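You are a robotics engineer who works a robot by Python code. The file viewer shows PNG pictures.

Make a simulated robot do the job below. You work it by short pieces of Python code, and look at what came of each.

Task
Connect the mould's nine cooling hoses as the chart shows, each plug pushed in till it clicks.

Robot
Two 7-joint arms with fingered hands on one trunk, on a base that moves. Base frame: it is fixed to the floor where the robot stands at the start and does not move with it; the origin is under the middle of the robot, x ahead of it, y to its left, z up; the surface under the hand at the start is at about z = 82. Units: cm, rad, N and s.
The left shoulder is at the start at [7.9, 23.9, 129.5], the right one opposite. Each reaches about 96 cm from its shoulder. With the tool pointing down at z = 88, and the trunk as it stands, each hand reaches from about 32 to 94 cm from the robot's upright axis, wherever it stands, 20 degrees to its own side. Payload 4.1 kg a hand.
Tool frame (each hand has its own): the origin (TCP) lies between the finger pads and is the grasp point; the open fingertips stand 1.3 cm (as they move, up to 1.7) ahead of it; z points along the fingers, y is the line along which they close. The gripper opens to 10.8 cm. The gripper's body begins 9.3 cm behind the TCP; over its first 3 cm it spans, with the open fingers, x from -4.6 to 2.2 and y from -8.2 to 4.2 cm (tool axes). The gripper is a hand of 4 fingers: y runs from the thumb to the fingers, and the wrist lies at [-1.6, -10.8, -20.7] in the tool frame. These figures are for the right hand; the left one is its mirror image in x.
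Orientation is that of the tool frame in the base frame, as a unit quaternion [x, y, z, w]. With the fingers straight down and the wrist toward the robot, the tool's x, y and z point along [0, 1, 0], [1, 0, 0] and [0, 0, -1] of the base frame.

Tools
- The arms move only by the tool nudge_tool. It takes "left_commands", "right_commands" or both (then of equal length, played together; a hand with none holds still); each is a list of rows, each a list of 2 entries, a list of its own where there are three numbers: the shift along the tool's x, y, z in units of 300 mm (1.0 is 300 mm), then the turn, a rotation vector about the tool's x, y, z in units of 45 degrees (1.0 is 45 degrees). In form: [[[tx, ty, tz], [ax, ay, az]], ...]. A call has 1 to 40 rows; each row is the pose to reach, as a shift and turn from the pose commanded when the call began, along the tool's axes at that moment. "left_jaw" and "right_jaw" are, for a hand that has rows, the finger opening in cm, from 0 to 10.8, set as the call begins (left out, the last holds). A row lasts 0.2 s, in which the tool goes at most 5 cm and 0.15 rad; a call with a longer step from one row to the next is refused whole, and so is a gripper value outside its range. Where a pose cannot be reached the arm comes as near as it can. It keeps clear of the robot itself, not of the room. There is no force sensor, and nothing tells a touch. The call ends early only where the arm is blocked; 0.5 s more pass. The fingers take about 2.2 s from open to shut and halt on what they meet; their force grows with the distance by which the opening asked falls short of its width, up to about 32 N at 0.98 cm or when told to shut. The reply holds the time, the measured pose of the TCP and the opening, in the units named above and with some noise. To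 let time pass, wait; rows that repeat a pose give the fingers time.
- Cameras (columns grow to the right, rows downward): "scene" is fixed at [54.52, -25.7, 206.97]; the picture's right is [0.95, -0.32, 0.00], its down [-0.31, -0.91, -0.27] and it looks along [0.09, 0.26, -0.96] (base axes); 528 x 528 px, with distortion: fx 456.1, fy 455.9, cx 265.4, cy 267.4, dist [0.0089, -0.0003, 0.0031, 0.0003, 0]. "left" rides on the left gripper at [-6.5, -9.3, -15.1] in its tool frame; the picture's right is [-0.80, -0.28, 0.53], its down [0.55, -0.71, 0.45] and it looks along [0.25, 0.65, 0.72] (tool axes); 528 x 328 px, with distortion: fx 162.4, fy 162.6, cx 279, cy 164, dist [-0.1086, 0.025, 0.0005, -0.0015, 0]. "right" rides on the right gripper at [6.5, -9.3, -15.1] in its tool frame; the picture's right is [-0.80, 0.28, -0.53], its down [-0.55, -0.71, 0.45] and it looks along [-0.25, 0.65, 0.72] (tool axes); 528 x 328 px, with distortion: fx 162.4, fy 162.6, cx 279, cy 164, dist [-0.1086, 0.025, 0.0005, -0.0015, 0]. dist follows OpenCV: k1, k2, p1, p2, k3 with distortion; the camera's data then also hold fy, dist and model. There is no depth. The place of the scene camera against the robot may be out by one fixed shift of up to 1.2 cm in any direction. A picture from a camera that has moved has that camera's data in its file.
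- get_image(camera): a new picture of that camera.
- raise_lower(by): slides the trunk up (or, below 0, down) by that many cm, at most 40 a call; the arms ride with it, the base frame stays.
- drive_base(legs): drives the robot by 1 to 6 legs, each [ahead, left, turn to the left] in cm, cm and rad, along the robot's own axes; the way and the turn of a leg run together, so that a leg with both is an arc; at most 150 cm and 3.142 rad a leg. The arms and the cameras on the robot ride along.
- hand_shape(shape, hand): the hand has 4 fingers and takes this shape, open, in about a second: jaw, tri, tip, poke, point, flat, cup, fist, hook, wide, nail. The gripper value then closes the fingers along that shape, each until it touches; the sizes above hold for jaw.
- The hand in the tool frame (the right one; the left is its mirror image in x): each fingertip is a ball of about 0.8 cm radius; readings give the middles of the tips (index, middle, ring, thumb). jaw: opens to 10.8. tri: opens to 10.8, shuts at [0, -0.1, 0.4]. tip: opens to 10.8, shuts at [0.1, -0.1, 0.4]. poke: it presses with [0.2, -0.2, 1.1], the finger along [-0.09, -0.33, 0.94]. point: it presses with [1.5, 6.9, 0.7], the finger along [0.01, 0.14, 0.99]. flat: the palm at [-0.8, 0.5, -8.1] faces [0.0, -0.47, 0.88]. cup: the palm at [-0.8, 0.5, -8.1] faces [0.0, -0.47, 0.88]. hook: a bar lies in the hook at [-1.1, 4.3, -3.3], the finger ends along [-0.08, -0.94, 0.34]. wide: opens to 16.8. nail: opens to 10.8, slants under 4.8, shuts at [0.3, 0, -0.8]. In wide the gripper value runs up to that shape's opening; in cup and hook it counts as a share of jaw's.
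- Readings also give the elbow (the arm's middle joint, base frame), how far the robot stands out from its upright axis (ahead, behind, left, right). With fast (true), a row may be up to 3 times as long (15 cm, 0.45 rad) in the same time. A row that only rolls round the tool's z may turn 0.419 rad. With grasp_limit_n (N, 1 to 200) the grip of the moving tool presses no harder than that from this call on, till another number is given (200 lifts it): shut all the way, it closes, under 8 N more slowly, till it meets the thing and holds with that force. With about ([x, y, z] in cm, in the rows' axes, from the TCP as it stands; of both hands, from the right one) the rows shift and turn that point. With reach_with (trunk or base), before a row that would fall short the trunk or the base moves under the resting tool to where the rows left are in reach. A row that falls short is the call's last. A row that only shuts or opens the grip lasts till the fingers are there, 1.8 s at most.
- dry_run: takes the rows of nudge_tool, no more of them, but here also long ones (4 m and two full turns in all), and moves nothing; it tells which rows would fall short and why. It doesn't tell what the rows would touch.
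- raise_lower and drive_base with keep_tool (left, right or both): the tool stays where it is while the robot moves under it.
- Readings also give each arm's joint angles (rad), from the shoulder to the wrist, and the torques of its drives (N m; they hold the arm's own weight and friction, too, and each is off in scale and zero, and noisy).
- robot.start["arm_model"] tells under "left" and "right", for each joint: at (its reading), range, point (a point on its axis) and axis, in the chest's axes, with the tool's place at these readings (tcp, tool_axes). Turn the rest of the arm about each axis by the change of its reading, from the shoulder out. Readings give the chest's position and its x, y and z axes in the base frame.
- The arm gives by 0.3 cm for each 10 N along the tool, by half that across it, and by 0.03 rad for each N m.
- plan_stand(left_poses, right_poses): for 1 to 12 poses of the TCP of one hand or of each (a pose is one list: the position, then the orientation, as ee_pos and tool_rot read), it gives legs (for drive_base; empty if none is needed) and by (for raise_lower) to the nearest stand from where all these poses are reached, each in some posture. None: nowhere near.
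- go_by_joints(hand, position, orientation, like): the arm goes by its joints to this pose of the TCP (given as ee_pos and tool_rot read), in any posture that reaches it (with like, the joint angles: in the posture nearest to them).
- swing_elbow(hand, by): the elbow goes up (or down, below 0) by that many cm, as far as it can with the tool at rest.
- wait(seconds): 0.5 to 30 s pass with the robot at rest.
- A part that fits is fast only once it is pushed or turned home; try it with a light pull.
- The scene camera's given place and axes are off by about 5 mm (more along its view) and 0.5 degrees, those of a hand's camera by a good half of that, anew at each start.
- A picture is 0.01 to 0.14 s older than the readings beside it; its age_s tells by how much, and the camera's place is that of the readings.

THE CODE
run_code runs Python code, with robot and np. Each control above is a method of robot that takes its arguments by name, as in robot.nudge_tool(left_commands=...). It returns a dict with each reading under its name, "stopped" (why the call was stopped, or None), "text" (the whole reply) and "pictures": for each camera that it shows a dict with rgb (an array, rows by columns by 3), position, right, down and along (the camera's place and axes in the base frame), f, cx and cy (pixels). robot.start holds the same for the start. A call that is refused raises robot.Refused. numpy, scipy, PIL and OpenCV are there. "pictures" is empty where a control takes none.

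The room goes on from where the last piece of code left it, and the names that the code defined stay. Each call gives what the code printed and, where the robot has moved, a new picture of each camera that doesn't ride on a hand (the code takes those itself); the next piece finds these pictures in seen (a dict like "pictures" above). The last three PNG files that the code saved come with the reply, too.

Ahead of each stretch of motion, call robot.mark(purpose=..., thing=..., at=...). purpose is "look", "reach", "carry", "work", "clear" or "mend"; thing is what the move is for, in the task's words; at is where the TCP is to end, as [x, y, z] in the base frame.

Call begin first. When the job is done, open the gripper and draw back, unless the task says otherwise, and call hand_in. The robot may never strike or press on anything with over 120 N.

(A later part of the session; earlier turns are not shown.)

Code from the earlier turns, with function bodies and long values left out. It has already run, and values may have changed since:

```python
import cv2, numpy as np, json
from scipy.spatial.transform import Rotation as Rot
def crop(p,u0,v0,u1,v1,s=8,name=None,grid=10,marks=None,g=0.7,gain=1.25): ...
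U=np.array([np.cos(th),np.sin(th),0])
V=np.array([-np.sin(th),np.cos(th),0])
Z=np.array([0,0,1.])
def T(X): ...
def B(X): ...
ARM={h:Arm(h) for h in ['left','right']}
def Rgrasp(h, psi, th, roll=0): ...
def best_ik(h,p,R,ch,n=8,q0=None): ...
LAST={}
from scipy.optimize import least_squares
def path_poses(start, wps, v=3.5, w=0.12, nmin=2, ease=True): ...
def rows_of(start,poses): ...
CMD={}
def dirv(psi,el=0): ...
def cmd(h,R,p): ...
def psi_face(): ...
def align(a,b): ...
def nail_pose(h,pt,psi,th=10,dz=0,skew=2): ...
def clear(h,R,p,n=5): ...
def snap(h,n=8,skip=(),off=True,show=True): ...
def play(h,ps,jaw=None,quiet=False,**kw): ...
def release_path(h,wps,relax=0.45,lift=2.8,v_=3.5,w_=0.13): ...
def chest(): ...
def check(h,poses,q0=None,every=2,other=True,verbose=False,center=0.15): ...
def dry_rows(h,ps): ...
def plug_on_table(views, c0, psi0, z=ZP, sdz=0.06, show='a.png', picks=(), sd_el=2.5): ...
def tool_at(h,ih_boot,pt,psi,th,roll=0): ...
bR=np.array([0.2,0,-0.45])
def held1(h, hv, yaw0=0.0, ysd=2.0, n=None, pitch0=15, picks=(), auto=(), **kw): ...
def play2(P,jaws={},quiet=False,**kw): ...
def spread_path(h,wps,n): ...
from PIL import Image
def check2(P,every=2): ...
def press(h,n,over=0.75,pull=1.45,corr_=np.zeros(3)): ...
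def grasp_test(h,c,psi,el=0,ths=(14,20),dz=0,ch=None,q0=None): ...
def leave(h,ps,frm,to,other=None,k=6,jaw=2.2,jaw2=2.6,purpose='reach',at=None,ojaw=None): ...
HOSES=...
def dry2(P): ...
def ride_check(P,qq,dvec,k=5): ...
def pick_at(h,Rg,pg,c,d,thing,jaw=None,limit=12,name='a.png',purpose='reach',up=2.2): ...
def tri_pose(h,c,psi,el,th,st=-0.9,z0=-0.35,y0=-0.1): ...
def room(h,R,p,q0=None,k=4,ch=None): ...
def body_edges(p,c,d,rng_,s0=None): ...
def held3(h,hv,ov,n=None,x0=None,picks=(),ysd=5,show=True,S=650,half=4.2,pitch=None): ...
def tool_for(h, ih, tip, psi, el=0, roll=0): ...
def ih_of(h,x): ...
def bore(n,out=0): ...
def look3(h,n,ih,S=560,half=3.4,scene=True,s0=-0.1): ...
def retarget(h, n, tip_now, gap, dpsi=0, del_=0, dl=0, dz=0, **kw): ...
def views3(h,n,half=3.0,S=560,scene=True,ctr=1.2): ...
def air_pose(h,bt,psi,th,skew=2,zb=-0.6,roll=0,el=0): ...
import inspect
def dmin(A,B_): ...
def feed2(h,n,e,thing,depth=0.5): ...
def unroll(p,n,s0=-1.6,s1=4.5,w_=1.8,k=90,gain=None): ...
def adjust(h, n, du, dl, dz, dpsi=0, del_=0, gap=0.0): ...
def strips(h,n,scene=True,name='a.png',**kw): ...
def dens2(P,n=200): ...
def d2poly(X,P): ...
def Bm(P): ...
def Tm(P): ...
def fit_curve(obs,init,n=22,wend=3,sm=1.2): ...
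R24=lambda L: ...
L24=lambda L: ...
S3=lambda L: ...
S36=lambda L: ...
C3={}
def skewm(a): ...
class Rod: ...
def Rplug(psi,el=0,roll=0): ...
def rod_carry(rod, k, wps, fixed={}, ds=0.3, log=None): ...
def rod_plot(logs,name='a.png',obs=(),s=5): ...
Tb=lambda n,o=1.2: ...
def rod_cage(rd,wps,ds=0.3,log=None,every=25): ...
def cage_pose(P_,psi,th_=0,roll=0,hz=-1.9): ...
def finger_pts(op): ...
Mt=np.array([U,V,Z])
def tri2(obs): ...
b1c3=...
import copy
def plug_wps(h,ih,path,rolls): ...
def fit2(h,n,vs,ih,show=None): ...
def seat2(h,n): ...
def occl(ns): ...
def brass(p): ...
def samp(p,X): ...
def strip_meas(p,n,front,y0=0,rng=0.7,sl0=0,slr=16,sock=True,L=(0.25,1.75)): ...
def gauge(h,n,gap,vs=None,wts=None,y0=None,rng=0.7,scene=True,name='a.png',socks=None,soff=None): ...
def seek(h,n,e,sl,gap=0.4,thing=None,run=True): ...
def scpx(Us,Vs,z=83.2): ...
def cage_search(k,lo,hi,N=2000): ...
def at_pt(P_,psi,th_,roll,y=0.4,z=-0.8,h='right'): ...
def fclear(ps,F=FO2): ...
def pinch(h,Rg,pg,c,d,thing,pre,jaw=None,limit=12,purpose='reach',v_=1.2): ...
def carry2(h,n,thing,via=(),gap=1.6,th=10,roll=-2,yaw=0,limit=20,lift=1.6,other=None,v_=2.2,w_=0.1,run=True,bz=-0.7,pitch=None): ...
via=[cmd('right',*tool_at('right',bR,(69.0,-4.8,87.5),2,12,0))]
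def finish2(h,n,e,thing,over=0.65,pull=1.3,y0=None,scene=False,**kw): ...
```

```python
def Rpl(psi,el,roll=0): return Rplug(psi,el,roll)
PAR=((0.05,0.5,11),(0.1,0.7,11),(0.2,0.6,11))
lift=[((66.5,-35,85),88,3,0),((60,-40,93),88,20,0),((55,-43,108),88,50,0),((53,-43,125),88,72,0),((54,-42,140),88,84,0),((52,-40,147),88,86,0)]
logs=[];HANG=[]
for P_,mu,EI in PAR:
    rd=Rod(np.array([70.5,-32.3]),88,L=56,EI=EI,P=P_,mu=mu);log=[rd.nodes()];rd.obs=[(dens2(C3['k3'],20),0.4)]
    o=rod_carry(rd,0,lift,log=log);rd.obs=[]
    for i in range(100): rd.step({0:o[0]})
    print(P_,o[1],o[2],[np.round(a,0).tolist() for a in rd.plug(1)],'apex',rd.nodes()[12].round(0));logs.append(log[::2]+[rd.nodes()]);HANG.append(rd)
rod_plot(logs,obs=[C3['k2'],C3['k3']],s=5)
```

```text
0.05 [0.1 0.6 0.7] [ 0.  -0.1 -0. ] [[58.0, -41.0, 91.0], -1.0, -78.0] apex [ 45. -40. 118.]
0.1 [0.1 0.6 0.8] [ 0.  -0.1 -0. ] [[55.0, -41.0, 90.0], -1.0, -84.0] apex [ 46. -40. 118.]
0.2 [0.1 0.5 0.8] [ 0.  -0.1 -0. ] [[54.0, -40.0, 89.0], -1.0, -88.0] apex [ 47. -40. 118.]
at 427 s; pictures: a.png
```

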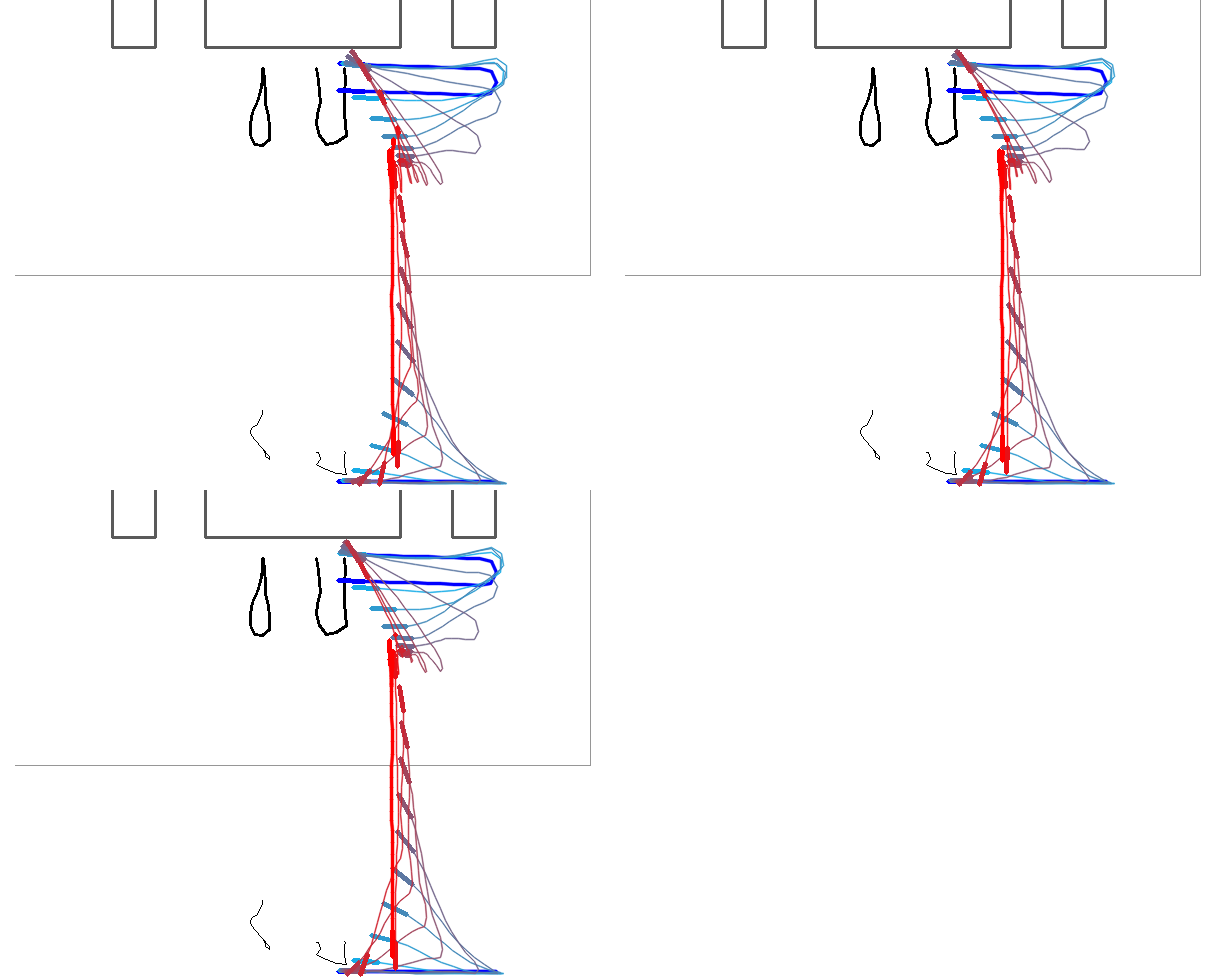

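```python
ENDA=[(T(bore('A',4)),0,0,0),(T(bore('A',1.2)),0,0,0)]
def land(Ul,Vl,mid):
    return [((50,-25,150),70,86,0),((Ul-3,Vl+2,149),40,86,0),((Ul-3,Vl+2,141),35,86,0)]+mid+ENDA
cases={'c1':land(66,0,[((56,4,130),25,75,0),((50,7,116),10,50,0),((56,11,106),0,20,0)]),
'c2':land(62,3,[((56,6,130),25,75,0),((54,9,116),10,50,0),((62,11,106),0,20,0)]),
'c3':land(66,3,[((56,-2,130),35,75,0),((50,-5,114),35,50,0),((58,6,105),20,20,0)]),
'c4':land(64,-2,[((56,-8,130),45,75,0),((50,-12,112),45,45,0),((58,2,104),25,20,0)])}
logs=[]
for k,path in cases.items():
    for j,rd in enumerate(HANG):
        r2=copy.deepcopy(rd);log=[];o=rod_carry(r2,0,path,log=log,ds=0.35);print(k,j,o[1],o[2],[np.round(a,0).tolist() for a in r2.plug(1)],'apex',r2.nodes()[12].round(0))
        if j==1: logs.append(log[len(log)//2::2]+[log[-1]])
rod_plot(logs,obs=[C3['k2'],b1c3],s=5)
```

```text
c1 0 [0.2 1.4 0.4] [ 0.  -1.4 -0.4] [[65.0, -6.0, 83.0], -55.0, 3.0] apex [53. 20. 84.]
c1 1 [0.2 1.2 0.7] [-0.  -1.3 -0.8] [[63.0, -2.0, 83.0], -55.0, 2.0] apex [57. 25. 84.]
c1 2 [0.2 1.  0.9] [-0.  -1.1 -1. ] [[61.0, -0.0, 83.0], -61.0, 1.0] apex [59. 27. 85.]
c2 0 [0.1 1.4 0.5] [ 0.  -1.4 -0.5] [[63.0, -6.0, 83.0], -63.0, 3.0] apex [54. 22. 84.]
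c2 1 [0.1 1.2 0.9] [-0.  -1.4 -1. ] [[59.0, 0.0, 83.0], -68.0, 2.0] apex [60. 28. 85.]
c2 2 [0.1 1.  1.1] [-0.1 -1.2 -1.2] [[57.0, 3.0, 83.0], -76.0, 1.0] apex [64. 29. 85.]
c3 0 [0.2 1.4 0.5] [ 0.  -1.4 -0.3] [[69.0, -6.0, 83.0], -45.0, 3.0] apex [52. 18. 84.]
c3 1 [0.2 1.2 0.7] [-0.  -1.3 -0.8] [[64.0, -2.0, 83.0], -52.0, 2.0] apex [57. 25. 84.]
c3 2 [0.2 0.9 0.8] [-0.  -1.1 -1. ] [[62.0, 0.0, 83.0], -59.0, 1.0] apex [60. 28. 85.]
c4 0 [0.2 1.3 0.5] [ 0.  -1.3 -0.1] [[67.0, -10.0, 83.0], -54.0, 3.0] apex [51. 16. 84.]
c4 1 [0.2 1.2 0.6] [ 0.  -1.3 -0.5] [[62.0, -7.0, 83.0], -64.0, 2.0] apex [54. 21. 84.]
c4 2 [0.2 1.  0.6] [-0.  -1.  -0.6] [[60.0, -5.0, 83.0], -69.0, 1.0] apex [55. 24. 84.]
at 427 s; pictures: a.png
```

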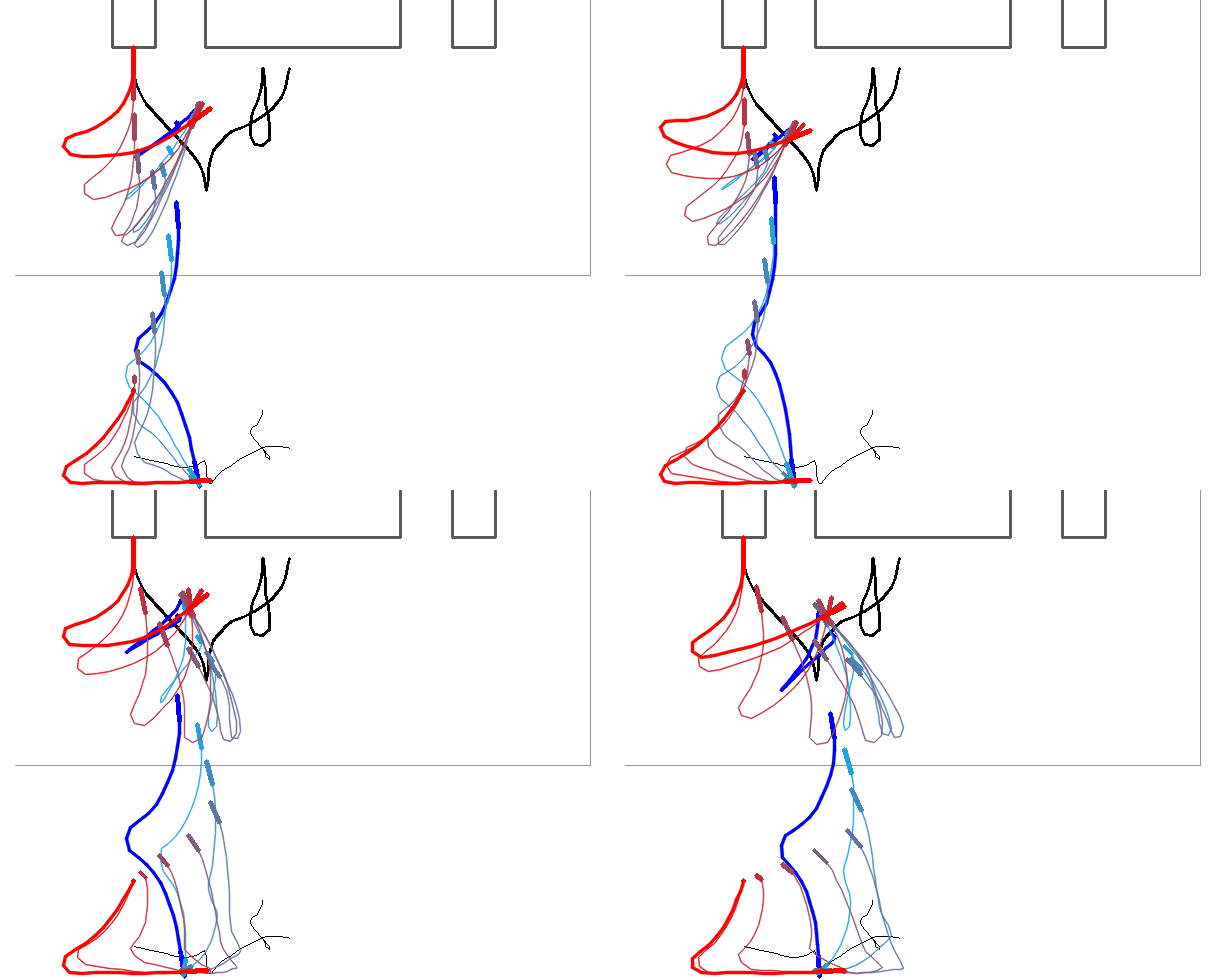

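```python
b2_3=dens2([(71.5,11.3,94.8),(64,10.5,93),(56,8,89),(50,6,85),(46.8,3,84),(48.2,-1,84),(53,-4.5,86),(60,-7.5,87.8),(66,-8.7,88.8),(71.5,-8.9,89.4)],30)
OBS=[(dens2(C3['k3'],16),0.4),(dens2(C3['k2'],16),0.4),(b1c3,0.4),(b2_3,0.4)]
pre=[((66.5,-35,85),88,3,0),((60,-40,93),88,20,0),((54,-44,108),88,50,0)]
cases={'t1':pre+[((45,-46,122),100,68,0),((40,-40,133),120,65,0),((42,-20,135),95,62,0),((48,2,130),75,55,0),((55,10,118),40,40,0),((62,11.5,106),8,18,0)],
't2':pre+[((51,-44,125),88,72,0),((49,-42,141),88,84,0),((47,-33,142),75,82,0),((47,-22,139),60,80,0),((48,-10,128),50,65,0),((54,4,114),30,40,0),((63,10.5,104),8,15,0)]}
logs=[]
for k,path in cases.items():
    for j,(P_,mu,EI) in enumerate(PAR):
        rd=Rod(np.array([70.5,-32.3]),88,L=56,EI=EI,P=P_,mu=mu);rd.obs=OBS;log=[];o=rod_carry(rd,0,path+ENDA,log=log,ds=0.35);print(k,j,o[1],o[2],[np.round(a,0).tolist() for a in rd.plug(1)],'apex',rd.nodes()[12].round(0))
        if j<2: logs.append(log[::3]+[log[-1]])
rod_plot(logs,obs=[o[0] for o in OBS],s=5)
```

```text
t1 0 [0.1 1.3 0.7] [-0.  -1.3  0.4] [[52.0, -21.0, 83.0], -72.0, 2.0] apex [51.  9. 84.]
t1 1 [0.1 1.6 0.8] [ 0.  -1.3  0.6] [[53.0, -23.0, 83.0], -74.0, 1.0] apex [50.  7. 84.]
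t1 2 [0.2 0.7 0.8] [-0.1 -0.7  0.7] [[56.0, -25.0, 83.0], -89.0, -3.0] apex [49.  3. 88.]
t2 0 [0.1 1.5 1.1] [ 0.  -1.4  1. ] [[53.0, -25.0, 83.0], -73.0, 3.0] apex [49.  4. 87.]
t2 1 [0.1 1.7 1.5] [ 0.  -1.5  1.2] [[51.0, -27.0, 83.0], -79.0, 2.0] apex [50.  2. 87.]
t2 2 [0.1 0.9 1.6] [ 0.  -0.9  1.4] [[54.0, -32.0, 83.0], -101.0, -0.0] apex [53. -3. 87.]
at 427 s; pictures: a.png
```

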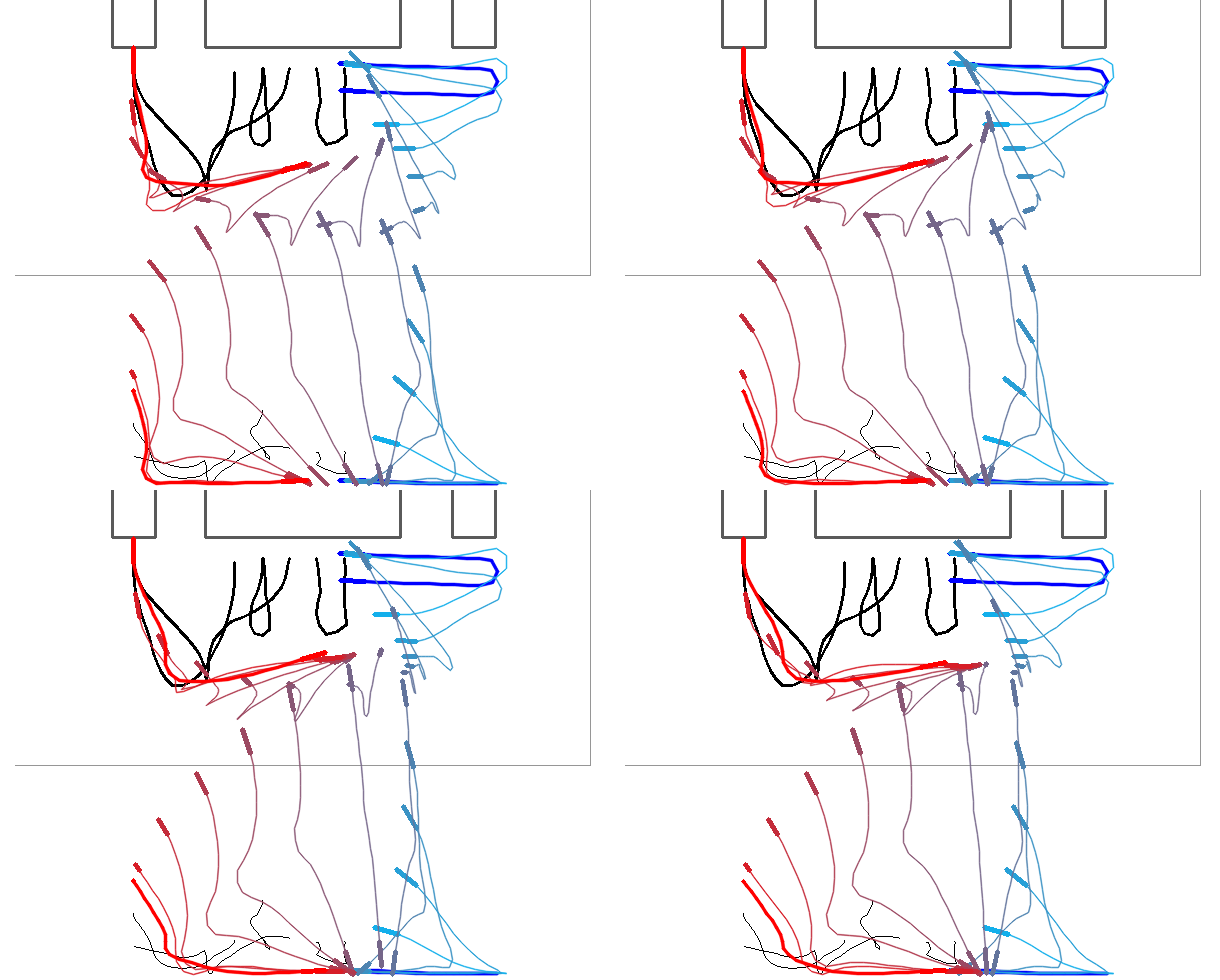

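```python
HOSES['b2']=b2_3.tolist();HOSES['b1']=b1c3[::2].tolist();HOSES.pop('b1c')
ch=chest()
for h in ('right','left'):
    for c_,a in (((52,-21,83.3),-73),((50,-22,83.3),-90)):
        print(c_,a,end=' ');grasp_test(h,B(c_),a,ths=(12,))
cb3=B([68,-32.3,83.32]);Rg,pg=nail_pose('right',cb3-dirv(88)*1.95,88,12,dz=-0.25,skew=1);print('b3',room('right',Rg,pg,k=5))
ihN=(np.array([2.05,0,-0.3]),np.array([np.cos(np.radians(12)),0,np.sin(np.radians(12))]))
def tool_plug(h,ih,c,psi,el,roll=0):
    d=dirv(psi,el);Rp=Mt.T@Rplug(psi,el,roll*(1 if h=='right' else -1));y=np.cross([0,0,-1.],ih[1]);y/=np.linalg.norm(y);Rh=np.array([ih[1],y,np.cross(ih[1],y)]).T
    R=Rp@Rh.T;return R,B(c)-R@ih[0]
print(np.abs(tool_plug('right',ihN,(60,0,90),30,10,8)[0]-tool_for('right',ihN,B((60,0,90)),30,10,8)[0]).max())
tow=pre+[((44,-46,122),98,66,0),((37,-40,132),110,62,0),((38,-20,134),90,60,0),((45,2,129),70,54,0),((54,10,117),38,38,0),((62,11.5,106),8,17,0),(T(bore('A',4.1)),0,0,0)]
rolls=[0,0,0,0,0,0,0,3,6,8]
ps=path_poses((Rg,pg),[tool_plug('right',ihN,c,a,e_,rl) for (c,a,e_,_),rl in zip(tow,rolls)],v=3.0,w=0.12)
q0_=ARM['right'].ik(ch[1].T@(pg-ch[0]),ch[1].T@Rg,np.array([1.6,1.2,-2,1.8,-2,0.8,-1.7]),it=80,center=0.05)[0]
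q=check('right',ps,q0=q0_,every=4,verbose=True)
```

```text
(52, -21, 83.3) -73 right 12 margin 0.48 [ 1.5  0.8 -2.   1.5 -1.2  1.5  0.6] [(0.5, ('wrist', 'h_k2')), (0.6, ('thenar', 'h_k2')), (1.8, ('w6', 'h_k2'))]
(50, -22, 83.3) -90 right 12 margin 0.53 [ 1.5  0.9 -2.   1.5 -1.   1.4  0.8] [(1.5, ('wrist', 'h_k2')), (2.8, ('thenar', 'h_k2')), (3.7, ('w6', 'h_k2'))]
(52, -21, 83.3) -73 left 12 margin 0.29 [ 1.6 -0.1 -1.6  1.3 -2.2  1.5 -0.9] [(2.4, ('mcp', 'h_k2')), (2.7, ('pip', 'h_k2')), (4.0, ('mid', 'h_k2'))]
(50, -22, 83.3) -90 left 12 margin 0.34 [ 1.7 -0.1 -1.6  1.4 -2.2  1.2 -1. ] [(4.4, ('mcp', 'h_k2')), (4.7, ('pip', 'h_k2')), (4.7, ('wrist', 'h_k2'))]
b3 (0.03, [(2.1, ('thenar', 'h_k3')), (2.5, ('mcp', 'p11')), (2.7, ('thumbIP', 'h_k3')), (3.2, ('wrist', 'h_k3')), (3.3, ('pip', 'p11'))])
2.220446049250313e-16
0 [ 68. -35.  83.] [ 1.13  1.39 -1.65  1.43 -1.34  0.3  -2.84] 0.0
4 [ 61. -41.  90.] [ 0.17  1.14 -0.01  1.4  -1.51  1.02 -2.97] 0.197
8 [ 56. -44. 100.] [ 0.2   0.9   0.54  1.32 -1.52  1.53 -2.97] 0.152
12 [ 51. -46. 110.] [ 0.23  0.94  0.69  1.26 -1.3   1.72 -2.93] 0.0
16 [ 44. -46. 120.] [ 0.19  1.04  0.74  1.28 -0.99  1.8  -2.74] 0.0
20 [ 38. -42. 129.] [ 0.19  1.18  0.74  1.42 -0.77  1.81 -2.57] 0.0
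24 [ 36. -31. 131.] [ 0.09  1.18  0.84  1.83 -0.82  1.51 -2.29] 0.0
28 [ 38. -20. 132.] [ 0.08  1.29  0.79  2.16 -1.02  1.13 -1.94] 0.0
32 [ 41.  -9. 130.] [ 0.11  1.71  0.59  2.37 -1.35  0.7  -1.39] 0.0
36 [ 45.   2. 127.] [-0.15  2.47  0.9   2.46 -2.05  0.6  -0.12] 0.0
40 [ 51.   8. 119.] [-0.94  2.54  1.64  2.31 -2.02  1.44 -0.06] 0.527
44 [ 56.  11. 110.] [-1.12  2.54  1.62  2.11 -1.86  1.73  0.15] 1.103
48 [ 63.  12. 103.] [-1.12  2.54  1.43  1.74 -1.57  1.61  0.06] 1.371
51 [ 69.  11. 101.] [-1.12  2.54  1.32  1.5  -1.41  1.53 -0.17] 1.494
rows 52 margin 0.03 ik err 1.494 q end [-1.12, 2.54, 1.32, 1.5, -1.41, 1.53, -0.17]
   [(1.0, ('thumbIP', 'table'), 0), (1.5, ('dip', 'table'), 0), (1.5, ('mid', 'table'), 0), (1.6, ('ring', 'table'), 0), (3.1, ('thenar', 'h_k3'), 0), (3.2, ('mcp', 's12'), 0), (3.4, ('pip', 'table'), 0)]
at 427 s; pictures: none, as the robot has not moved
```

```python
A_=ARM['right'];print([k for k in vars(A_)]);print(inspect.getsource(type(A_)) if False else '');print(np.round(A_.lo,2) if hasattr(A_,'lo') else None,np.round(A_.hi,2) if hasattr(A_,'hi') else None)
print(robot.start['arm_model']['right'].keys() if isinstance(robot.start['arm_model']['right'],dict) else '')
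for roll in (0,-8,-15):
  for sk in (1,8):
    Rg,pg=air_pose('right',cb3-dirv(88)*1.95,88,10,skew=sk,roll=roll,el=0,zb=-0.75)
    o=[(round(float(m),2),q.round(1).tolist()) for m,q in best_ik('right',pg,Rg,ch,n=16) if q[5]>0][:1];print(roll,sk,o,clear('right',Rg,pg,2))
```

```text
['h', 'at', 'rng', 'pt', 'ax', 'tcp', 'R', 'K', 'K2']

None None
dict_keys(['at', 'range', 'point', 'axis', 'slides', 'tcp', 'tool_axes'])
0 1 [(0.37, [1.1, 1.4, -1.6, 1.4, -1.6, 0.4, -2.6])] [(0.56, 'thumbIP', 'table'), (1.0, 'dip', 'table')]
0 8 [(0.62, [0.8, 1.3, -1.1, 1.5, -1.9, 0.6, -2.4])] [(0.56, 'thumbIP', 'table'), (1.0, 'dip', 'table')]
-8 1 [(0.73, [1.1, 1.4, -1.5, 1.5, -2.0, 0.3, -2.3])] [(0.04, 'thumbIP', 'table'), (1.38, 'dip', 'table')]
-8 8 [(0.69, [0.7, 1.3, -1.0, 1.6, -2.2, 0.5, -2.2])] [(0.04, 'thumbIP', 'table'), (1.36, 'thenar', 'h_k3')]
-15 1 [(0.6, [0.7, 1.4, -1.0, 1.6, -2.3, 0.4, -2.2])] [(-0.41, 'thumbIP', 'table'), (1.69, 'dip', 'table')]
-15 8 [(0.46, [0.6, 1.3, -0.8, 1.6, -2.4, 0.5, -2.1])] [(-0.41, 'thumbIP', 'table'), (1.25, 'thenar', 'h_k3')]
at 427 s; pictures: none, as the robot has not moved
```

```python
print(np.round(A_.rng,2).tolist())
def opt_path(h,ih,knots,q_start,q_end,ch,wd=1.0,q3=None,verbose=True,wpos=0.25):
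    # knots: [(centre,psi,el)]; the plug's roll is free
    A=ARM[h];K=len(knots);lo,hi=np.array(A.rng).T;Q0=np.linspace(q_start,q_end,K+2)[1:-1];q3=q_start[2] if q3 is None else q3
    def pose(q):
        x,Rx,_,_=A.fk(q);return ch[1]@Rx,ch[0]+ch[1]@x
    def res(x):
        Q=x.reshape(K,7);R=[]
        for q,(c,a,e_) in zip(Q,knots):
            R_,p_=pose(q);R+=[(p_+R_@ih[0]-B(c))*wpos*3,(R_@ih[1]-dirv(a,e_))*wd*4,np.maximum(lo+0.45-q,0)*6,np.maximum(q-hi+0.45,0)*6,[min(q[5]-0.6,0)*4,(q[2]-q3)*0.6]]
        F=np.r_[[q_start],Q,[q_end]];R+=[np.diff(F,axis=0).ravel()*0.5,np.diff(F,2,axis=0).ravel()*0.7]
        return np.concatenate(R)
    s=least_squares(res,Q0.ravel(),max_nfev=60);Q=s.x.reshape(K,7);W=[pose(q) for q in Q]
    if verbose:
        for q,(R_,p_),(c,a,e_) in zip(Q,W,knots):
            d=T(R_@ih[1]);print(T(p_+R_@ih[0]).round(0),'dir',np.degrees([np.arctan2(d[1],d[0]),np.arcsin(d[2])]).round(0),'off',np.degrees(np.arccos(min(1,d@T(dirv(a,e_))))).round(0),'z',T(R_[:,2]).round(1),q.round(1))
    return W,Q
Rg,pg=air_pose('right',cb3-dirv(88)*1.95,88,10,skew=7,roll=-2,el=0,zb=-0.75)
ikq=lambda h,R,p,q0,c=0.02:ARM[h].ik(ch[1].T@(p-ch[0]),ch[1].T@R,np.array(q0,float),it=100,center=c)[0]
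qs=ikq('right',Rg,pg,[1.3,1.4,-1.8,1.45,-1.6,0.45,-2.4],0.0);WA=tool_plug('right',ihN,T(bore('A',4.1)),0,0,8);qe=ikq('right',*WA,[1.8,0.3,-1.8,1.1,-1.6,1.6,-0.3],0.0);print(qs.round(1),qe.round(1))
# direction the hose itself would take at the pinch (free pivot)
def free_dirs(path,P_=0.08,mu=0.6,EI=11):
    rd=Rod(np.array([70.5,-32.3]),88,L=56,EI=EI,P=P_,mu=mu);rd.obs=OBS;out=[]
    for c in path:
        c0=rd.plug(0)[0];n=int(np.linalg.norm(np.array(c)-c0)/0.35)+1
        for k in range(n):
            Rf=rd.frame(0);X=rd.nodes();d=X[1]-X[2];Rn=align(Rf[:,0],d/np.linalg.norm(d))@Rf;rd.step({0:(Rn,c0+(np.array(c)-c0)*(k+1)/n)})
        c_,a,e_=rd.plug(0);out.append((tuple(c),a,e_));print(c,round(a),round(e_),[np.round(x,0).tolist() for x in rd.plug(1)])
    return out
kn=free_dirs([(65,-36,87),(60,-40,95),(54,-44,108),(44,-46,122),(38,-40,132),(39,-20,134),(46,2,129),(54,10,117),(62,11.5,106)])
```

```text
[[-1.15, 2.97], [-0.4, 2.57], [-2.57, 2.57], [0.03, 2.51], [-2.86, 2.86], [-2.01, 2.01], [-3.0, 3.0]]
[ 1.3  1.4 -1.8  1.5 -1.9  0.3 -2.1] [ 1.9  0.3 -1.7  1.  -1.5  1.7 -0.5]
(65, -36, 87) 87 20 [[73.0, -33.0, 83.0], 86.0, 2.0]
(60, -40, 95) 111 42 [[73.0, -33.0, 83.0], 85.0, 2.0]
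(54, -44, 108) 124 64 [[73.0, -33.0, 83.0], 70.0, 3.0]
(44, -46, 122) -160 77 [[73.0, -34.0, 84.0], 25.0, -13.0]
(38, -40, 132) 174 81 [[61.0, -37.0, 84.0], 11.0, -38.0]
(39, -20, 134) 109 80 [[55.0, -33.0, 84.0], -33.0, -45.0]
(46, 2, 129) 81 76 [[53.0, -24.0, 84.0], -72.0, -30.0]
(54, 10, 117) 62 72 [[53.0, -23.0, 83.0], -87.0, -12.0]
(62, 11.5, 106) 44 42 [[53.0, -23.0, 84.0], -90.0, -19.0]
at 427 s; pictures: none, as the robot has not moved
```

```python
kn2=[((66,-35,86),85,10)]+kn[1:4]+[((40,-40,132),174,81),((41,-20,134),109,80),((47,2,129),81,76),((54,10,117),62,60),((62,11.5,106),25,30)]
Wt,Q=opt_path('right',ihN,kn2,qs,qe,ch,wd=0.3,q3=-1.8)
ps=path_poses((Rg,pg),Wt+[WA],v=3.0,w=0.12);q=check('right',ps,q0=qs,every=3)
pre_=release_path('right',[(Rgrasp('right',15,14,0),B([63,-9,101])),(Rgrasp('right',55,10,0),B([61,-30,102])),(Rg,pg-Rg[:,2]*9-V*1.5-U*1.0),(Rg,pg-Rg[:,2]*4)],relax=0.4,lift=2.6)
q=check('right',pre_,every=1);dry_rows('right',pre_)
sel=[pre_[i] for i in np.linspace(3,len(pre_)-1,10).astype(int)]+[(Rg,pg)]+[ps[i] for i in np.linspace(1,len(ps)-1,28).astype(int)]
print(robot.dry_run(right_commands=rows_of(CMD['right'],sel))['text'][:600])
```

```text
[ 66. -35.  86.] dir [75. -3.] off 16.0 z [-0.1  0.2 -1. ] [ 1.3  1.4 -1.8  1.5 -1.6  0.6 -2.4]
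[ 60. -40.  95.] dir [63.  8.] off 55.0 z [-0.1  0.4 -0.9] [ 1.4  1.7 -1.8  1.6 -1.2  0.6 -2.6]
[ 54. -44. 108.] dir [39. 24.] off 66.0 z [ 0.   0.8 -0.6] [ 1.6  2.  -1.9  1.6 -0.7  0.9 -2.6]
[ 44. -46. 122.] dir [22. 38.] off 64.0 z [-0.   1.  -0.1] [ 1.7  2.2 -2.   1.5 -0.3  1.4 -2.6]
[ 40. -40. 132.] dir [30. 52.] off 46.0 z [-0.3  1.   0.1] [ 1.9  2.2 -2.   1.6 -0.1  1.6 -2.6]
[ 41. -20. 134.] dir [62. 53.] off 31.0 z [-0.5  0.9 -0.1] [ 1.9  2.  -1.8  2.  -0.2  1.2 -2.6]
[ 47.   2. 129.] dir [77. 49.] off 27.0 z [-0.5  0.8 -0.3] [ 1.8  1.5 -1.6  2.1 -0.4  0.7 -2.4]
[ 54.  10. 117.] dir [62. 38.] off 22.0 z [-0.5  0.8 -0.3] [ 1.7  1.2 -1.6  1.9 -0.8  0.6 -1.9]
[ 62.  12. 106.] dir [41.  8.] off 26.0 z [-0.3  0.8 -0.6] [ 1.7  0.9 -1.6  1.6 -1.1  1.  -1.2]
rows 57 margin 0.27 ik err 0.0 q end [2.06, 0.23, -2.12, 1.02, -1.11, 1.46, -0.53]
   [(1.0, ('thumbIP', 'table'), 0), (1.5, ('dip', 'table'), 0), (1.6, ('mid', 'table'), 0), (1.8, ('ring', 'table'), 0), (2.1, ('thenar', 'h_k3'), 0), (3.3, ('mcp', 's12'), 0), (3.4, ('pip', 'table'), 0)]
rows 22 margin 0.45 ik err 0.0 q end [1.43, 1.41, -1.92, 1.54, -1.77, 0.33, -2.24]
   [(0.5, ('ring', 'h_k2'), 4), (0.6, ('pip', 'h_k2'), 4), (0.7, ('mcp', 'p2'), 0), (0.8, ('mid', 'h_k2'), 5), (1.1, ('mid', 'p8'), 0), (1.5, ('dip', 'p8'), 2), (1.6, ('dip', 'h_k2'), 5)]
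  dry: every row is in reach
every row is in reach
right fingertips at the last pose, as now bent (base frame): [[61.0, 34.1, 101.2], [58.6, 33.9, 106.4], [56.8, 33.4, 106.9], [60.1, 36.2, 101.6]]
at 427 s; pictures: scene
```

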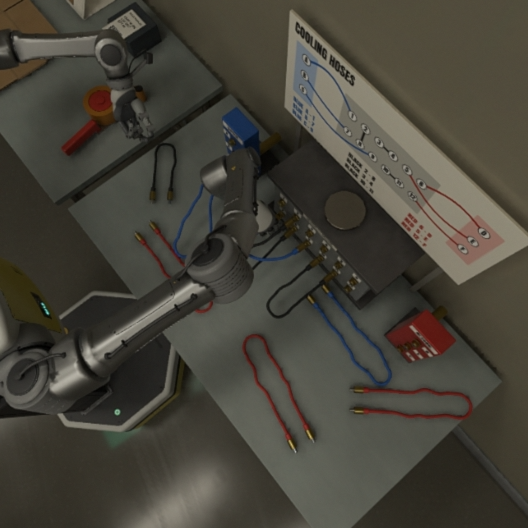

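```python
def plug_frames(h,ih,W):
    y=np.cross([0,0,-1.],ih[1]);y/=np.linalg.norm(y);Rh=np.array([ih[1],y,np.cross(ih[1],y)]).T
    return [(T(p+R@ih[0]),Mt@R@Rh) for R,p in W]
def try_tow(W,show=None):
    logs=[]
    for P_,mu,EI in PAR:
        rd=Rod(np.array([70.5,-32.3]),88,L=56,EI=EI,P=P_,mu=mu);rd.obs=OBS;log=[];Ms=[]
        for w in plug_frames('right',ihN,W):
            o=rod_carry(rd,0,[w],ds=0.4);Ms.append(o[2].tolist());log.append(rd.nodes())
        print(P_,Ms,[np.round(a,0).tolist() for a in rd.plug(1)]);logs.append(log)
    if show: rod_plot(logs,show,obs=[o[0] for o in OBS],s=5)
kn3=[((66,-35,86),85,10),((60,-39,95),95,40),((54,-42,108),100,62),((45,-43,122),100,75),((39,-37,132),110,80),((40,-19,134),100,80),((47,2,129),81,76),((54,10,117),55,60),((62,11.5,106),20,35)]
Wt,Q=opt_path('right',ihN,kn3,qs,qe,ch,wd=0.6,q3=-1.8,wpos=0.4)
try_tow(Wt+[WA],'a.png')
```

```text
[ 66. -35.  86.] dir [76. -1.] off 14.0 z [-0.1  0.2 -1. ] [ 1.3  1.4 -1.7  1.5 -1.5  0.5 -2.5]
[ 60. -39.  95.] dir [65. 10.] off 40.0 z [-0.   0.4 -0.9] [ 1.4  1.7 -1.8  1.6 -1.2  0.5 -2.6]
[ 54. -42. 108.] dir [46. 31.] off 46.0 z [ 0.2  0.7 -0.7] [ 1.8  2.1 -2.1  1.8 -0.8  0.6 -2.6]
[ 45. -43. 122.] dir [36. 45.] off 40.0 z [-0.   1.  -0.3] [ 2.   2.2 -2.1  1.6 -0.5  1.3 -2.6]
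[ 39. -37. 132.] dir [44. 57.] off 30.0 z [-0.3  0.9 -0. ] [ 2.1  2.2 -2.1  1.7 -0.2  1.5 -2.6]
[ 40. -19. 134.] dir [63. 57.] off 26.0 z [-0.5  0.9 -0.1] [ 1.9  2.1 -1.8  2.1 -0.2  1.1 -2.6]
[ 47.   2. 129.] dir [79. 58.] off 18.0 z [-0.6  0.8 -0.2] [ 1.5  1.4 -1.4  2.1 -0.3  0.7 -2.6]
[ 54.  10. 117.] dir [57. 52.] off 8.0 z [-0.5  0.9 -0.1] [ 1.3  1.1 -1.2  1.9 -0.7  0.6 -2.2]
[ 62.  12. 106.] dir [34. 23.] off 17.0 z [-0.3  0.9 -0.2] [ 1.3  0.9 -1.3  1.7 -1.1  0.7 -1.4]
0.05 [[-0.0, -0.4, 0.3], [0.0, -0.7, 1.2], [0.1, -1.1, 1.0], [0.1, -0.7, 1.1], [-0.0, -0.3, 0.8], [-0.1, -0.4, 0.6], [-0.2, -0.5, 0.4], [-0.3, -0.3, 0.4], [-0.2, -0.3, 0.5], [-0.1, -1.2, 0.7]] [[52.0, -22.0, 83.0], -78.0, 3.0]
0.1 [[-0.0, -0.3, 0.2], [0.0, -0.5, 1.2], [0.2, -1.0, 1.0], [0.1, -0.7, 1.3], [-0.0, -0.2, 1.0], [-0.1, -0.3, 0.7], [-0.3, -0.3, 0.3], [-0.3, -0.1, 0.4], [-0.2, -0.1, 0.7], [-0.0, -1.2, 0.8]] [[53.0, -24.0, 83.0], -78.0, 2.0]
0.2 [[-0.0, -0.1, 0.2], [0.0, -0.3, 1.2], [0.1, -0.8, 0.9], [0.1, -0.8, 1.4], [-0.0, -0.1, 1.1], [-0.1, -0.1, 0.8], [-0.3, -0.1, 0.3], [-0.3, 0.1, 0.3], [-0.3, 0.0, 0.6], [0.0, -1.1, 1.3]] [[56.0, -27.0, 83.0], -77.0, 1.0]
at 427 s; pictures: a.png
```

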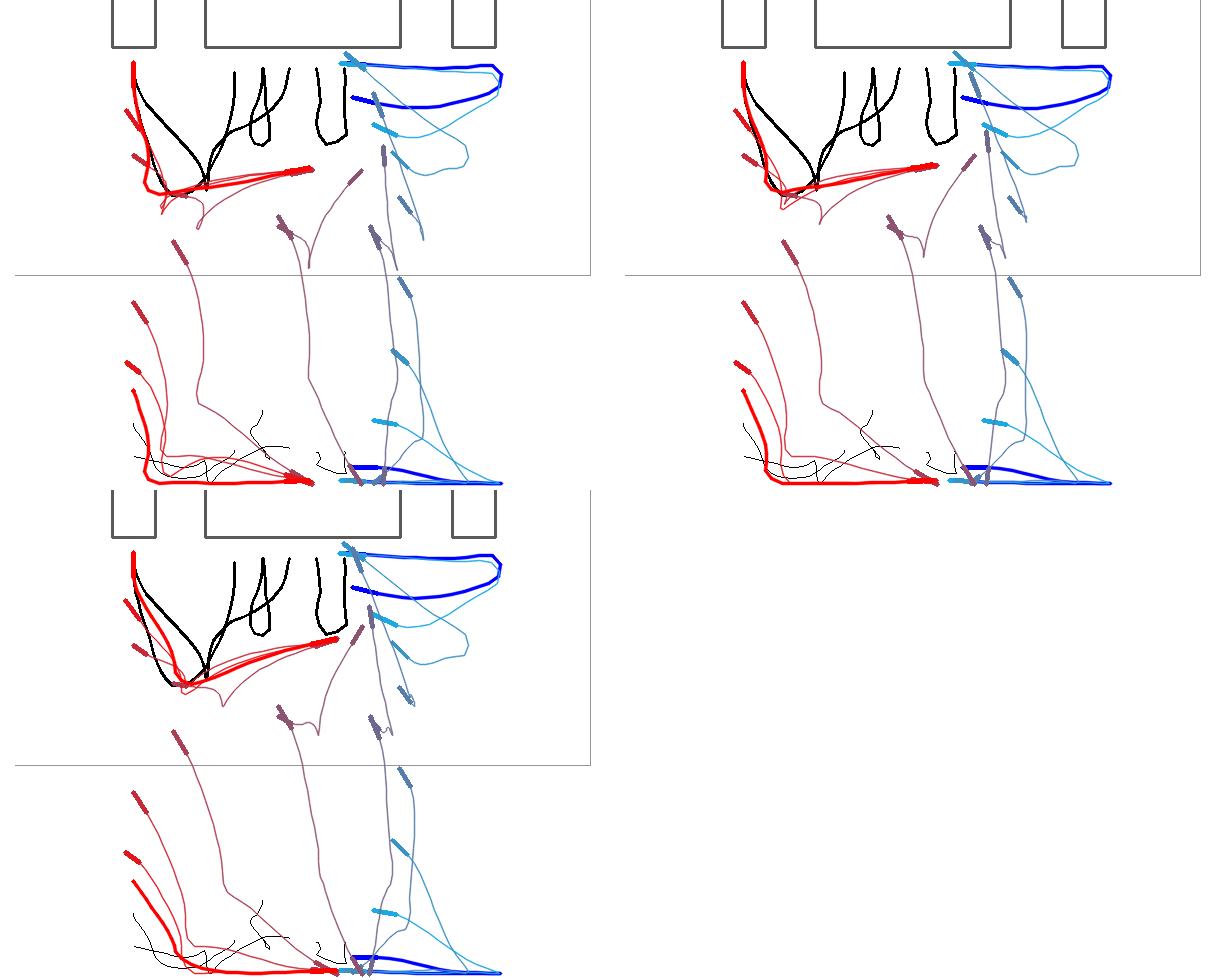

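```python
pre_=release_path('right',[(Rgrasp('right',8,13,-2),B([66,-7,97.5])),(Rgrasp('right',30,12,0),B([61,-15,103])),(Rgrasp('right',62,10,0),B([61,-32,101])),(Rg,pg-Rg[:,2]*9-V*1.2-U*0.8),cmd('right',Rg,pg-Rg[:,2]*4-V*0.3)],relax=0.4,lift=2.6)
q=check('right',pre_,every=1);dry_rows('right',pre_)
r=leave('right',pre_,'blue hose plug in 7','blue hose plug for A',at=pg)
hv=snap('right',n=8);sc=snap('scene',n=6)
c,ps_,el_=plug_on_table([hv],cb3,88,show='a.png')
crop(hv,120,60,400,300,s=3.5,gain=1.8,name='b.png');
```

```text
rows 22 margin 0.42 ik err 0.0 q end [1.42, 1.41, -1.91, 1.53, -1.74, 0.32, -2.27]
   [(0.6, ('ring', 'h_k2'), 4), (0.7, ('mcp', 'p2'), 0), (0.8, ('pip', 'h_k2'), 4), (1.1, ('mid', 'p8'), 0), (1.4, ('mid', 'h_k2'), 5), (1.5, ('dip', 'p8'), 2), (2.0, ('pip', 'p8'), 2)]
  dry: every row is in reach
right t 433.0 T [ 68.01 -35.23  86.26] err [ 0.13  0.06 -0.17] [ 0.07 -0.02 -0.19] [-3. -4.  4.] w 2.6 tips [0.26, 2.1, -0.65] [0.03, -2.22, -0.8] 
  q [1.54, 1.37, -2.09, 1.53, -1.77, 0.25, -2.18] tau [16.55, 4.89, 7.6, -3.04, 0.33, -0.65, -0.1] chest z 118.64
  right edges 77 0 mad 0.09 corr [ 0.08 -0.15  0.09] [ 2.6 -3.2 -0.1] bias [0.37 0.  ]
  off [ 0.34  0.09 -0.11] [-0.1 -5.2  7. ]
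plug [ 68.   -32.37  83.32  87.7    0.58  -0.22] [32]
at 433 s; pictures: scene, a.png, b.png
```

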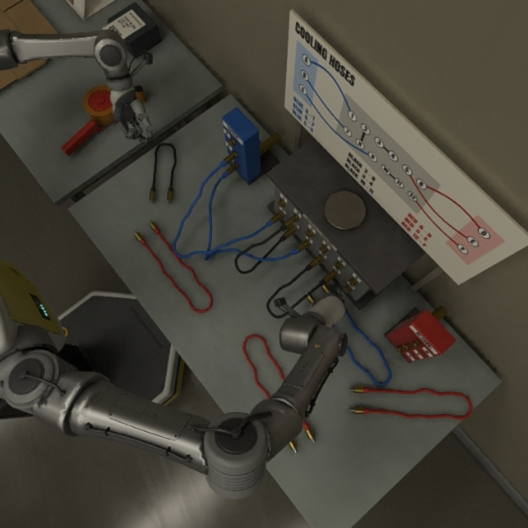

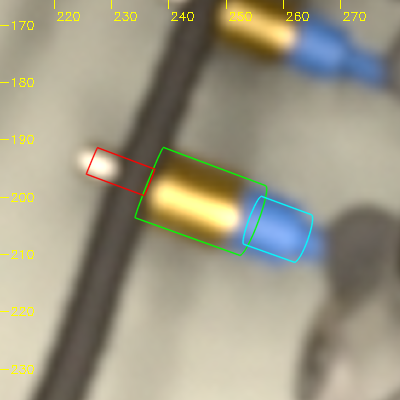

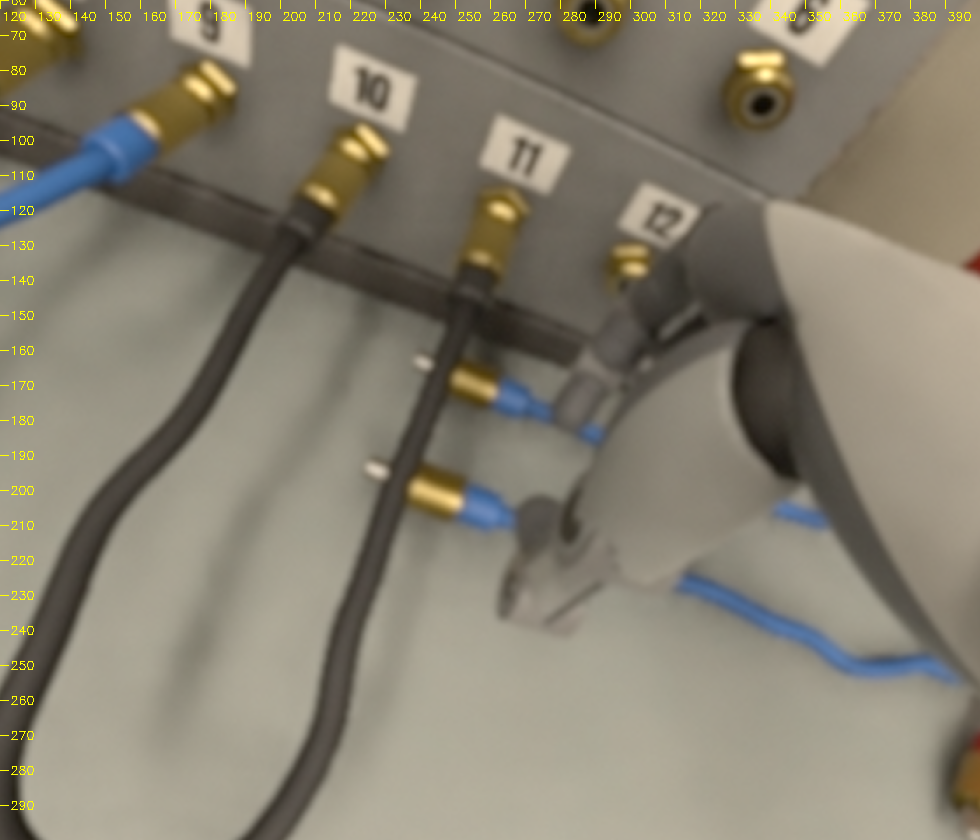

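```python
c=B([68.0,-32.22,83.32]);Rg,pg=nail_pose('right',c-dirv(87.7)*1.97,87.7,10,dz=-0.28,skew=5);print(room('right',Rg,pg,k=3))
b=pinch('right',Rg,pg,c,dirv(87.7),'blue hose plug for A',pg-Rg[:,2]*1.5)
ih=held1('right',b,yaw0=-3,ysd=4,n='A');print(LAST['right_joint angles'])
```

```text
(0.52, [(1.6, ('thenar', 'h_k3')), (2.4, ('mcp', 'p11')), (2.5, ('thumbIP', 'h_k3'))])
down F [-3.3 -0.6  4.5] [0.26, 2.1, -0.65] [0.03, -2.22, -0.8]
true-aim [-0.11  0.09  0.1 ]
shut w 1.24 [0.35, 1.38, -0.71] [0.06, -1.62, -0.88] F [-4.3 -0.6  4.8]
boot [ 0.19 -0.07 -0.44] yaw,pitch [-2.   6.1] bias -0.01 tip [ 4.57 -0.22  0.02] sd [0.29 0.2  0.52] skew 5.5
  res [[-0.1, -0.0, 0.2, 0.3, -0.2, -0.7], (9, 0.6)]
  tip gap,left,up [  7.07 -40.8  -17.91] dir [83.  4.]
[1.484, 1.304, -2.103, 1.478, -1.709, 0.225, -2.229]
at 435 s; pictures: scene, a.png
```

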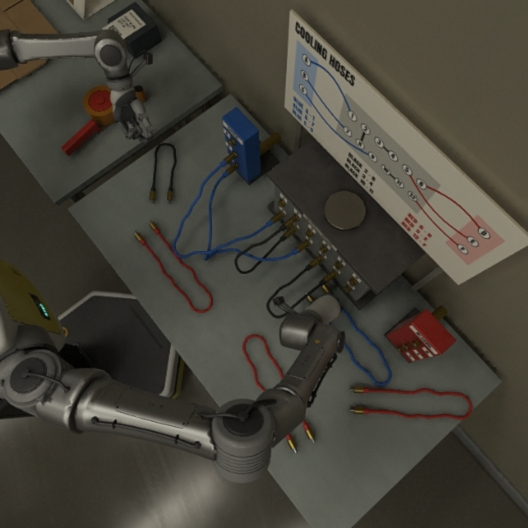

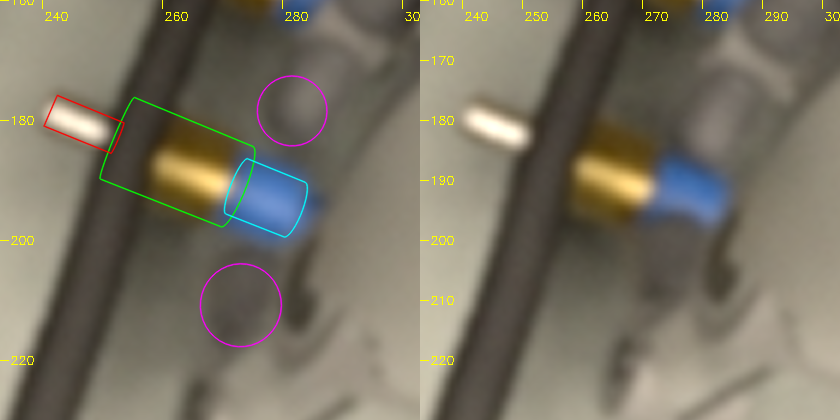

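```python
R_,p_=CMD['right'];W=(Rot.from_rotvec(Z*np.radians(2)).as_matrix()@R_,p_-dirv(87.7)*0.27)
r=play('right',[(R_,p_),W,W],jaw=1.9,quiet=True);print(r['right_gripper_width'],r['right_fingertips'][0],r['right_fingertips'][3])
r=play('right',[W],jaw=0,grasp_limit_n=12,quiet=True);print(r['right_gripper_width'],r['right_fingertips'][0],r['right_fingertips'][3])
b2=snap('right',n=6,off=False,show=False);print(T(b2['tool'][1]-pg).round(2))
Image.fromarray(np.hstack([crop(b,233,160,303,230,s=7,gain=2),crop(b2,233,160,303,230,s=7,gain=2)])).save('a.png')
```

```text
1.93 [0.19, 1.74, -0.82] [0.07, -1.75, -0.81]
0.9 [0.32, 1.14, -0.85] [0.2, -1.09, -0.87]
[-0.14 -0.13 -0.01]
at 438 s; pictures: scene, a.png
```

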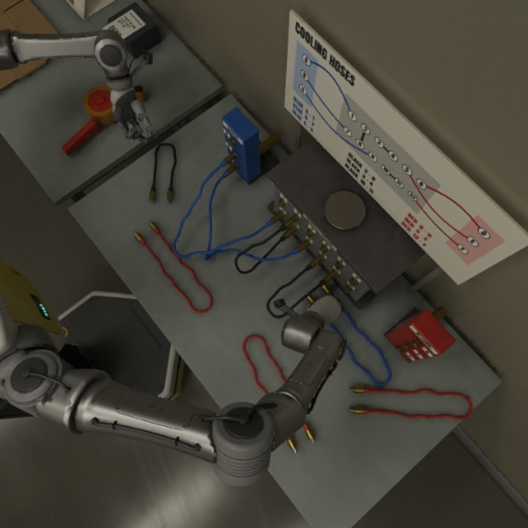

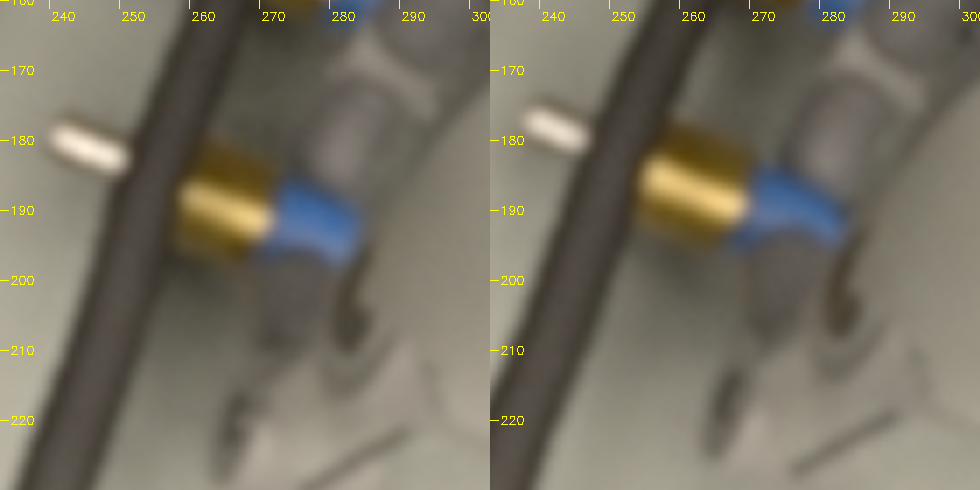

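```python
R_,p_=CMD['right']
ps=[(R_,p_+Z*0.4)]+path_poses((R_,p_+Z*0.4),[(R_,p_+Z*1.3-V*0.9)]+Wt[:5],v=2.8,w=0.11);q=check('right',ps);dry_rows('right',ps)
robot.mark(purpose='carry',thing='blue hose plug for A',at=WA[1].round(1).tolist())
r=play('right',ps,jaw=0,grasp_limit_n=20)
hv=snap('right',n=3,off=False,show=False);ov=snap('left',n=3,off=False,show=False);sc=snap('scene',n=3)
Image.fromarray(np.vstack([crop(hv,0,0,528,328,s=1.8,grid=40,gain=1.6),crop(ov,264,164,528,328,s=3.6,grid=40,gain=1.6)])).save('a.png')
```

```text
rows 26 margin 0.16 ik err 0.0 q end [1.57, 2.19, -1.73, 1.72, -0.05, 1.49, -2.79]
   [(1.0, ('thumbIP', 'table'), 0), (1.4, ('dip', 'table'), 0), (1.6, ('mid', 'table'), 0), (1.7, ('ring', 'table'), 0), (2.2, ('thenar', 'h_k3'), 0), (2.9, ('mcp', 'p11'), 0), (3.1, ('pip', 's12'), 2)]
  dry: every row is in reach
right t 444.2 T [ 37.79 -37.   130.3 ] err [-0.24  0.01  0.03] [-0.09  0.11  0.  ] [-5.  4.  1.] w 0.01 tips [0.51, 0.58, -0.83] [0.32, -0.41, -0.93] 
  q [1.76, 2.2, -1.86, 1.72, -0.11, 1.51, -2.73] tau [3.35, -5.47, 9.72, -2.4, 1.24, -0.1, -0.3] chest z 118.77
at 444 s; pictures: scene, a.png
```

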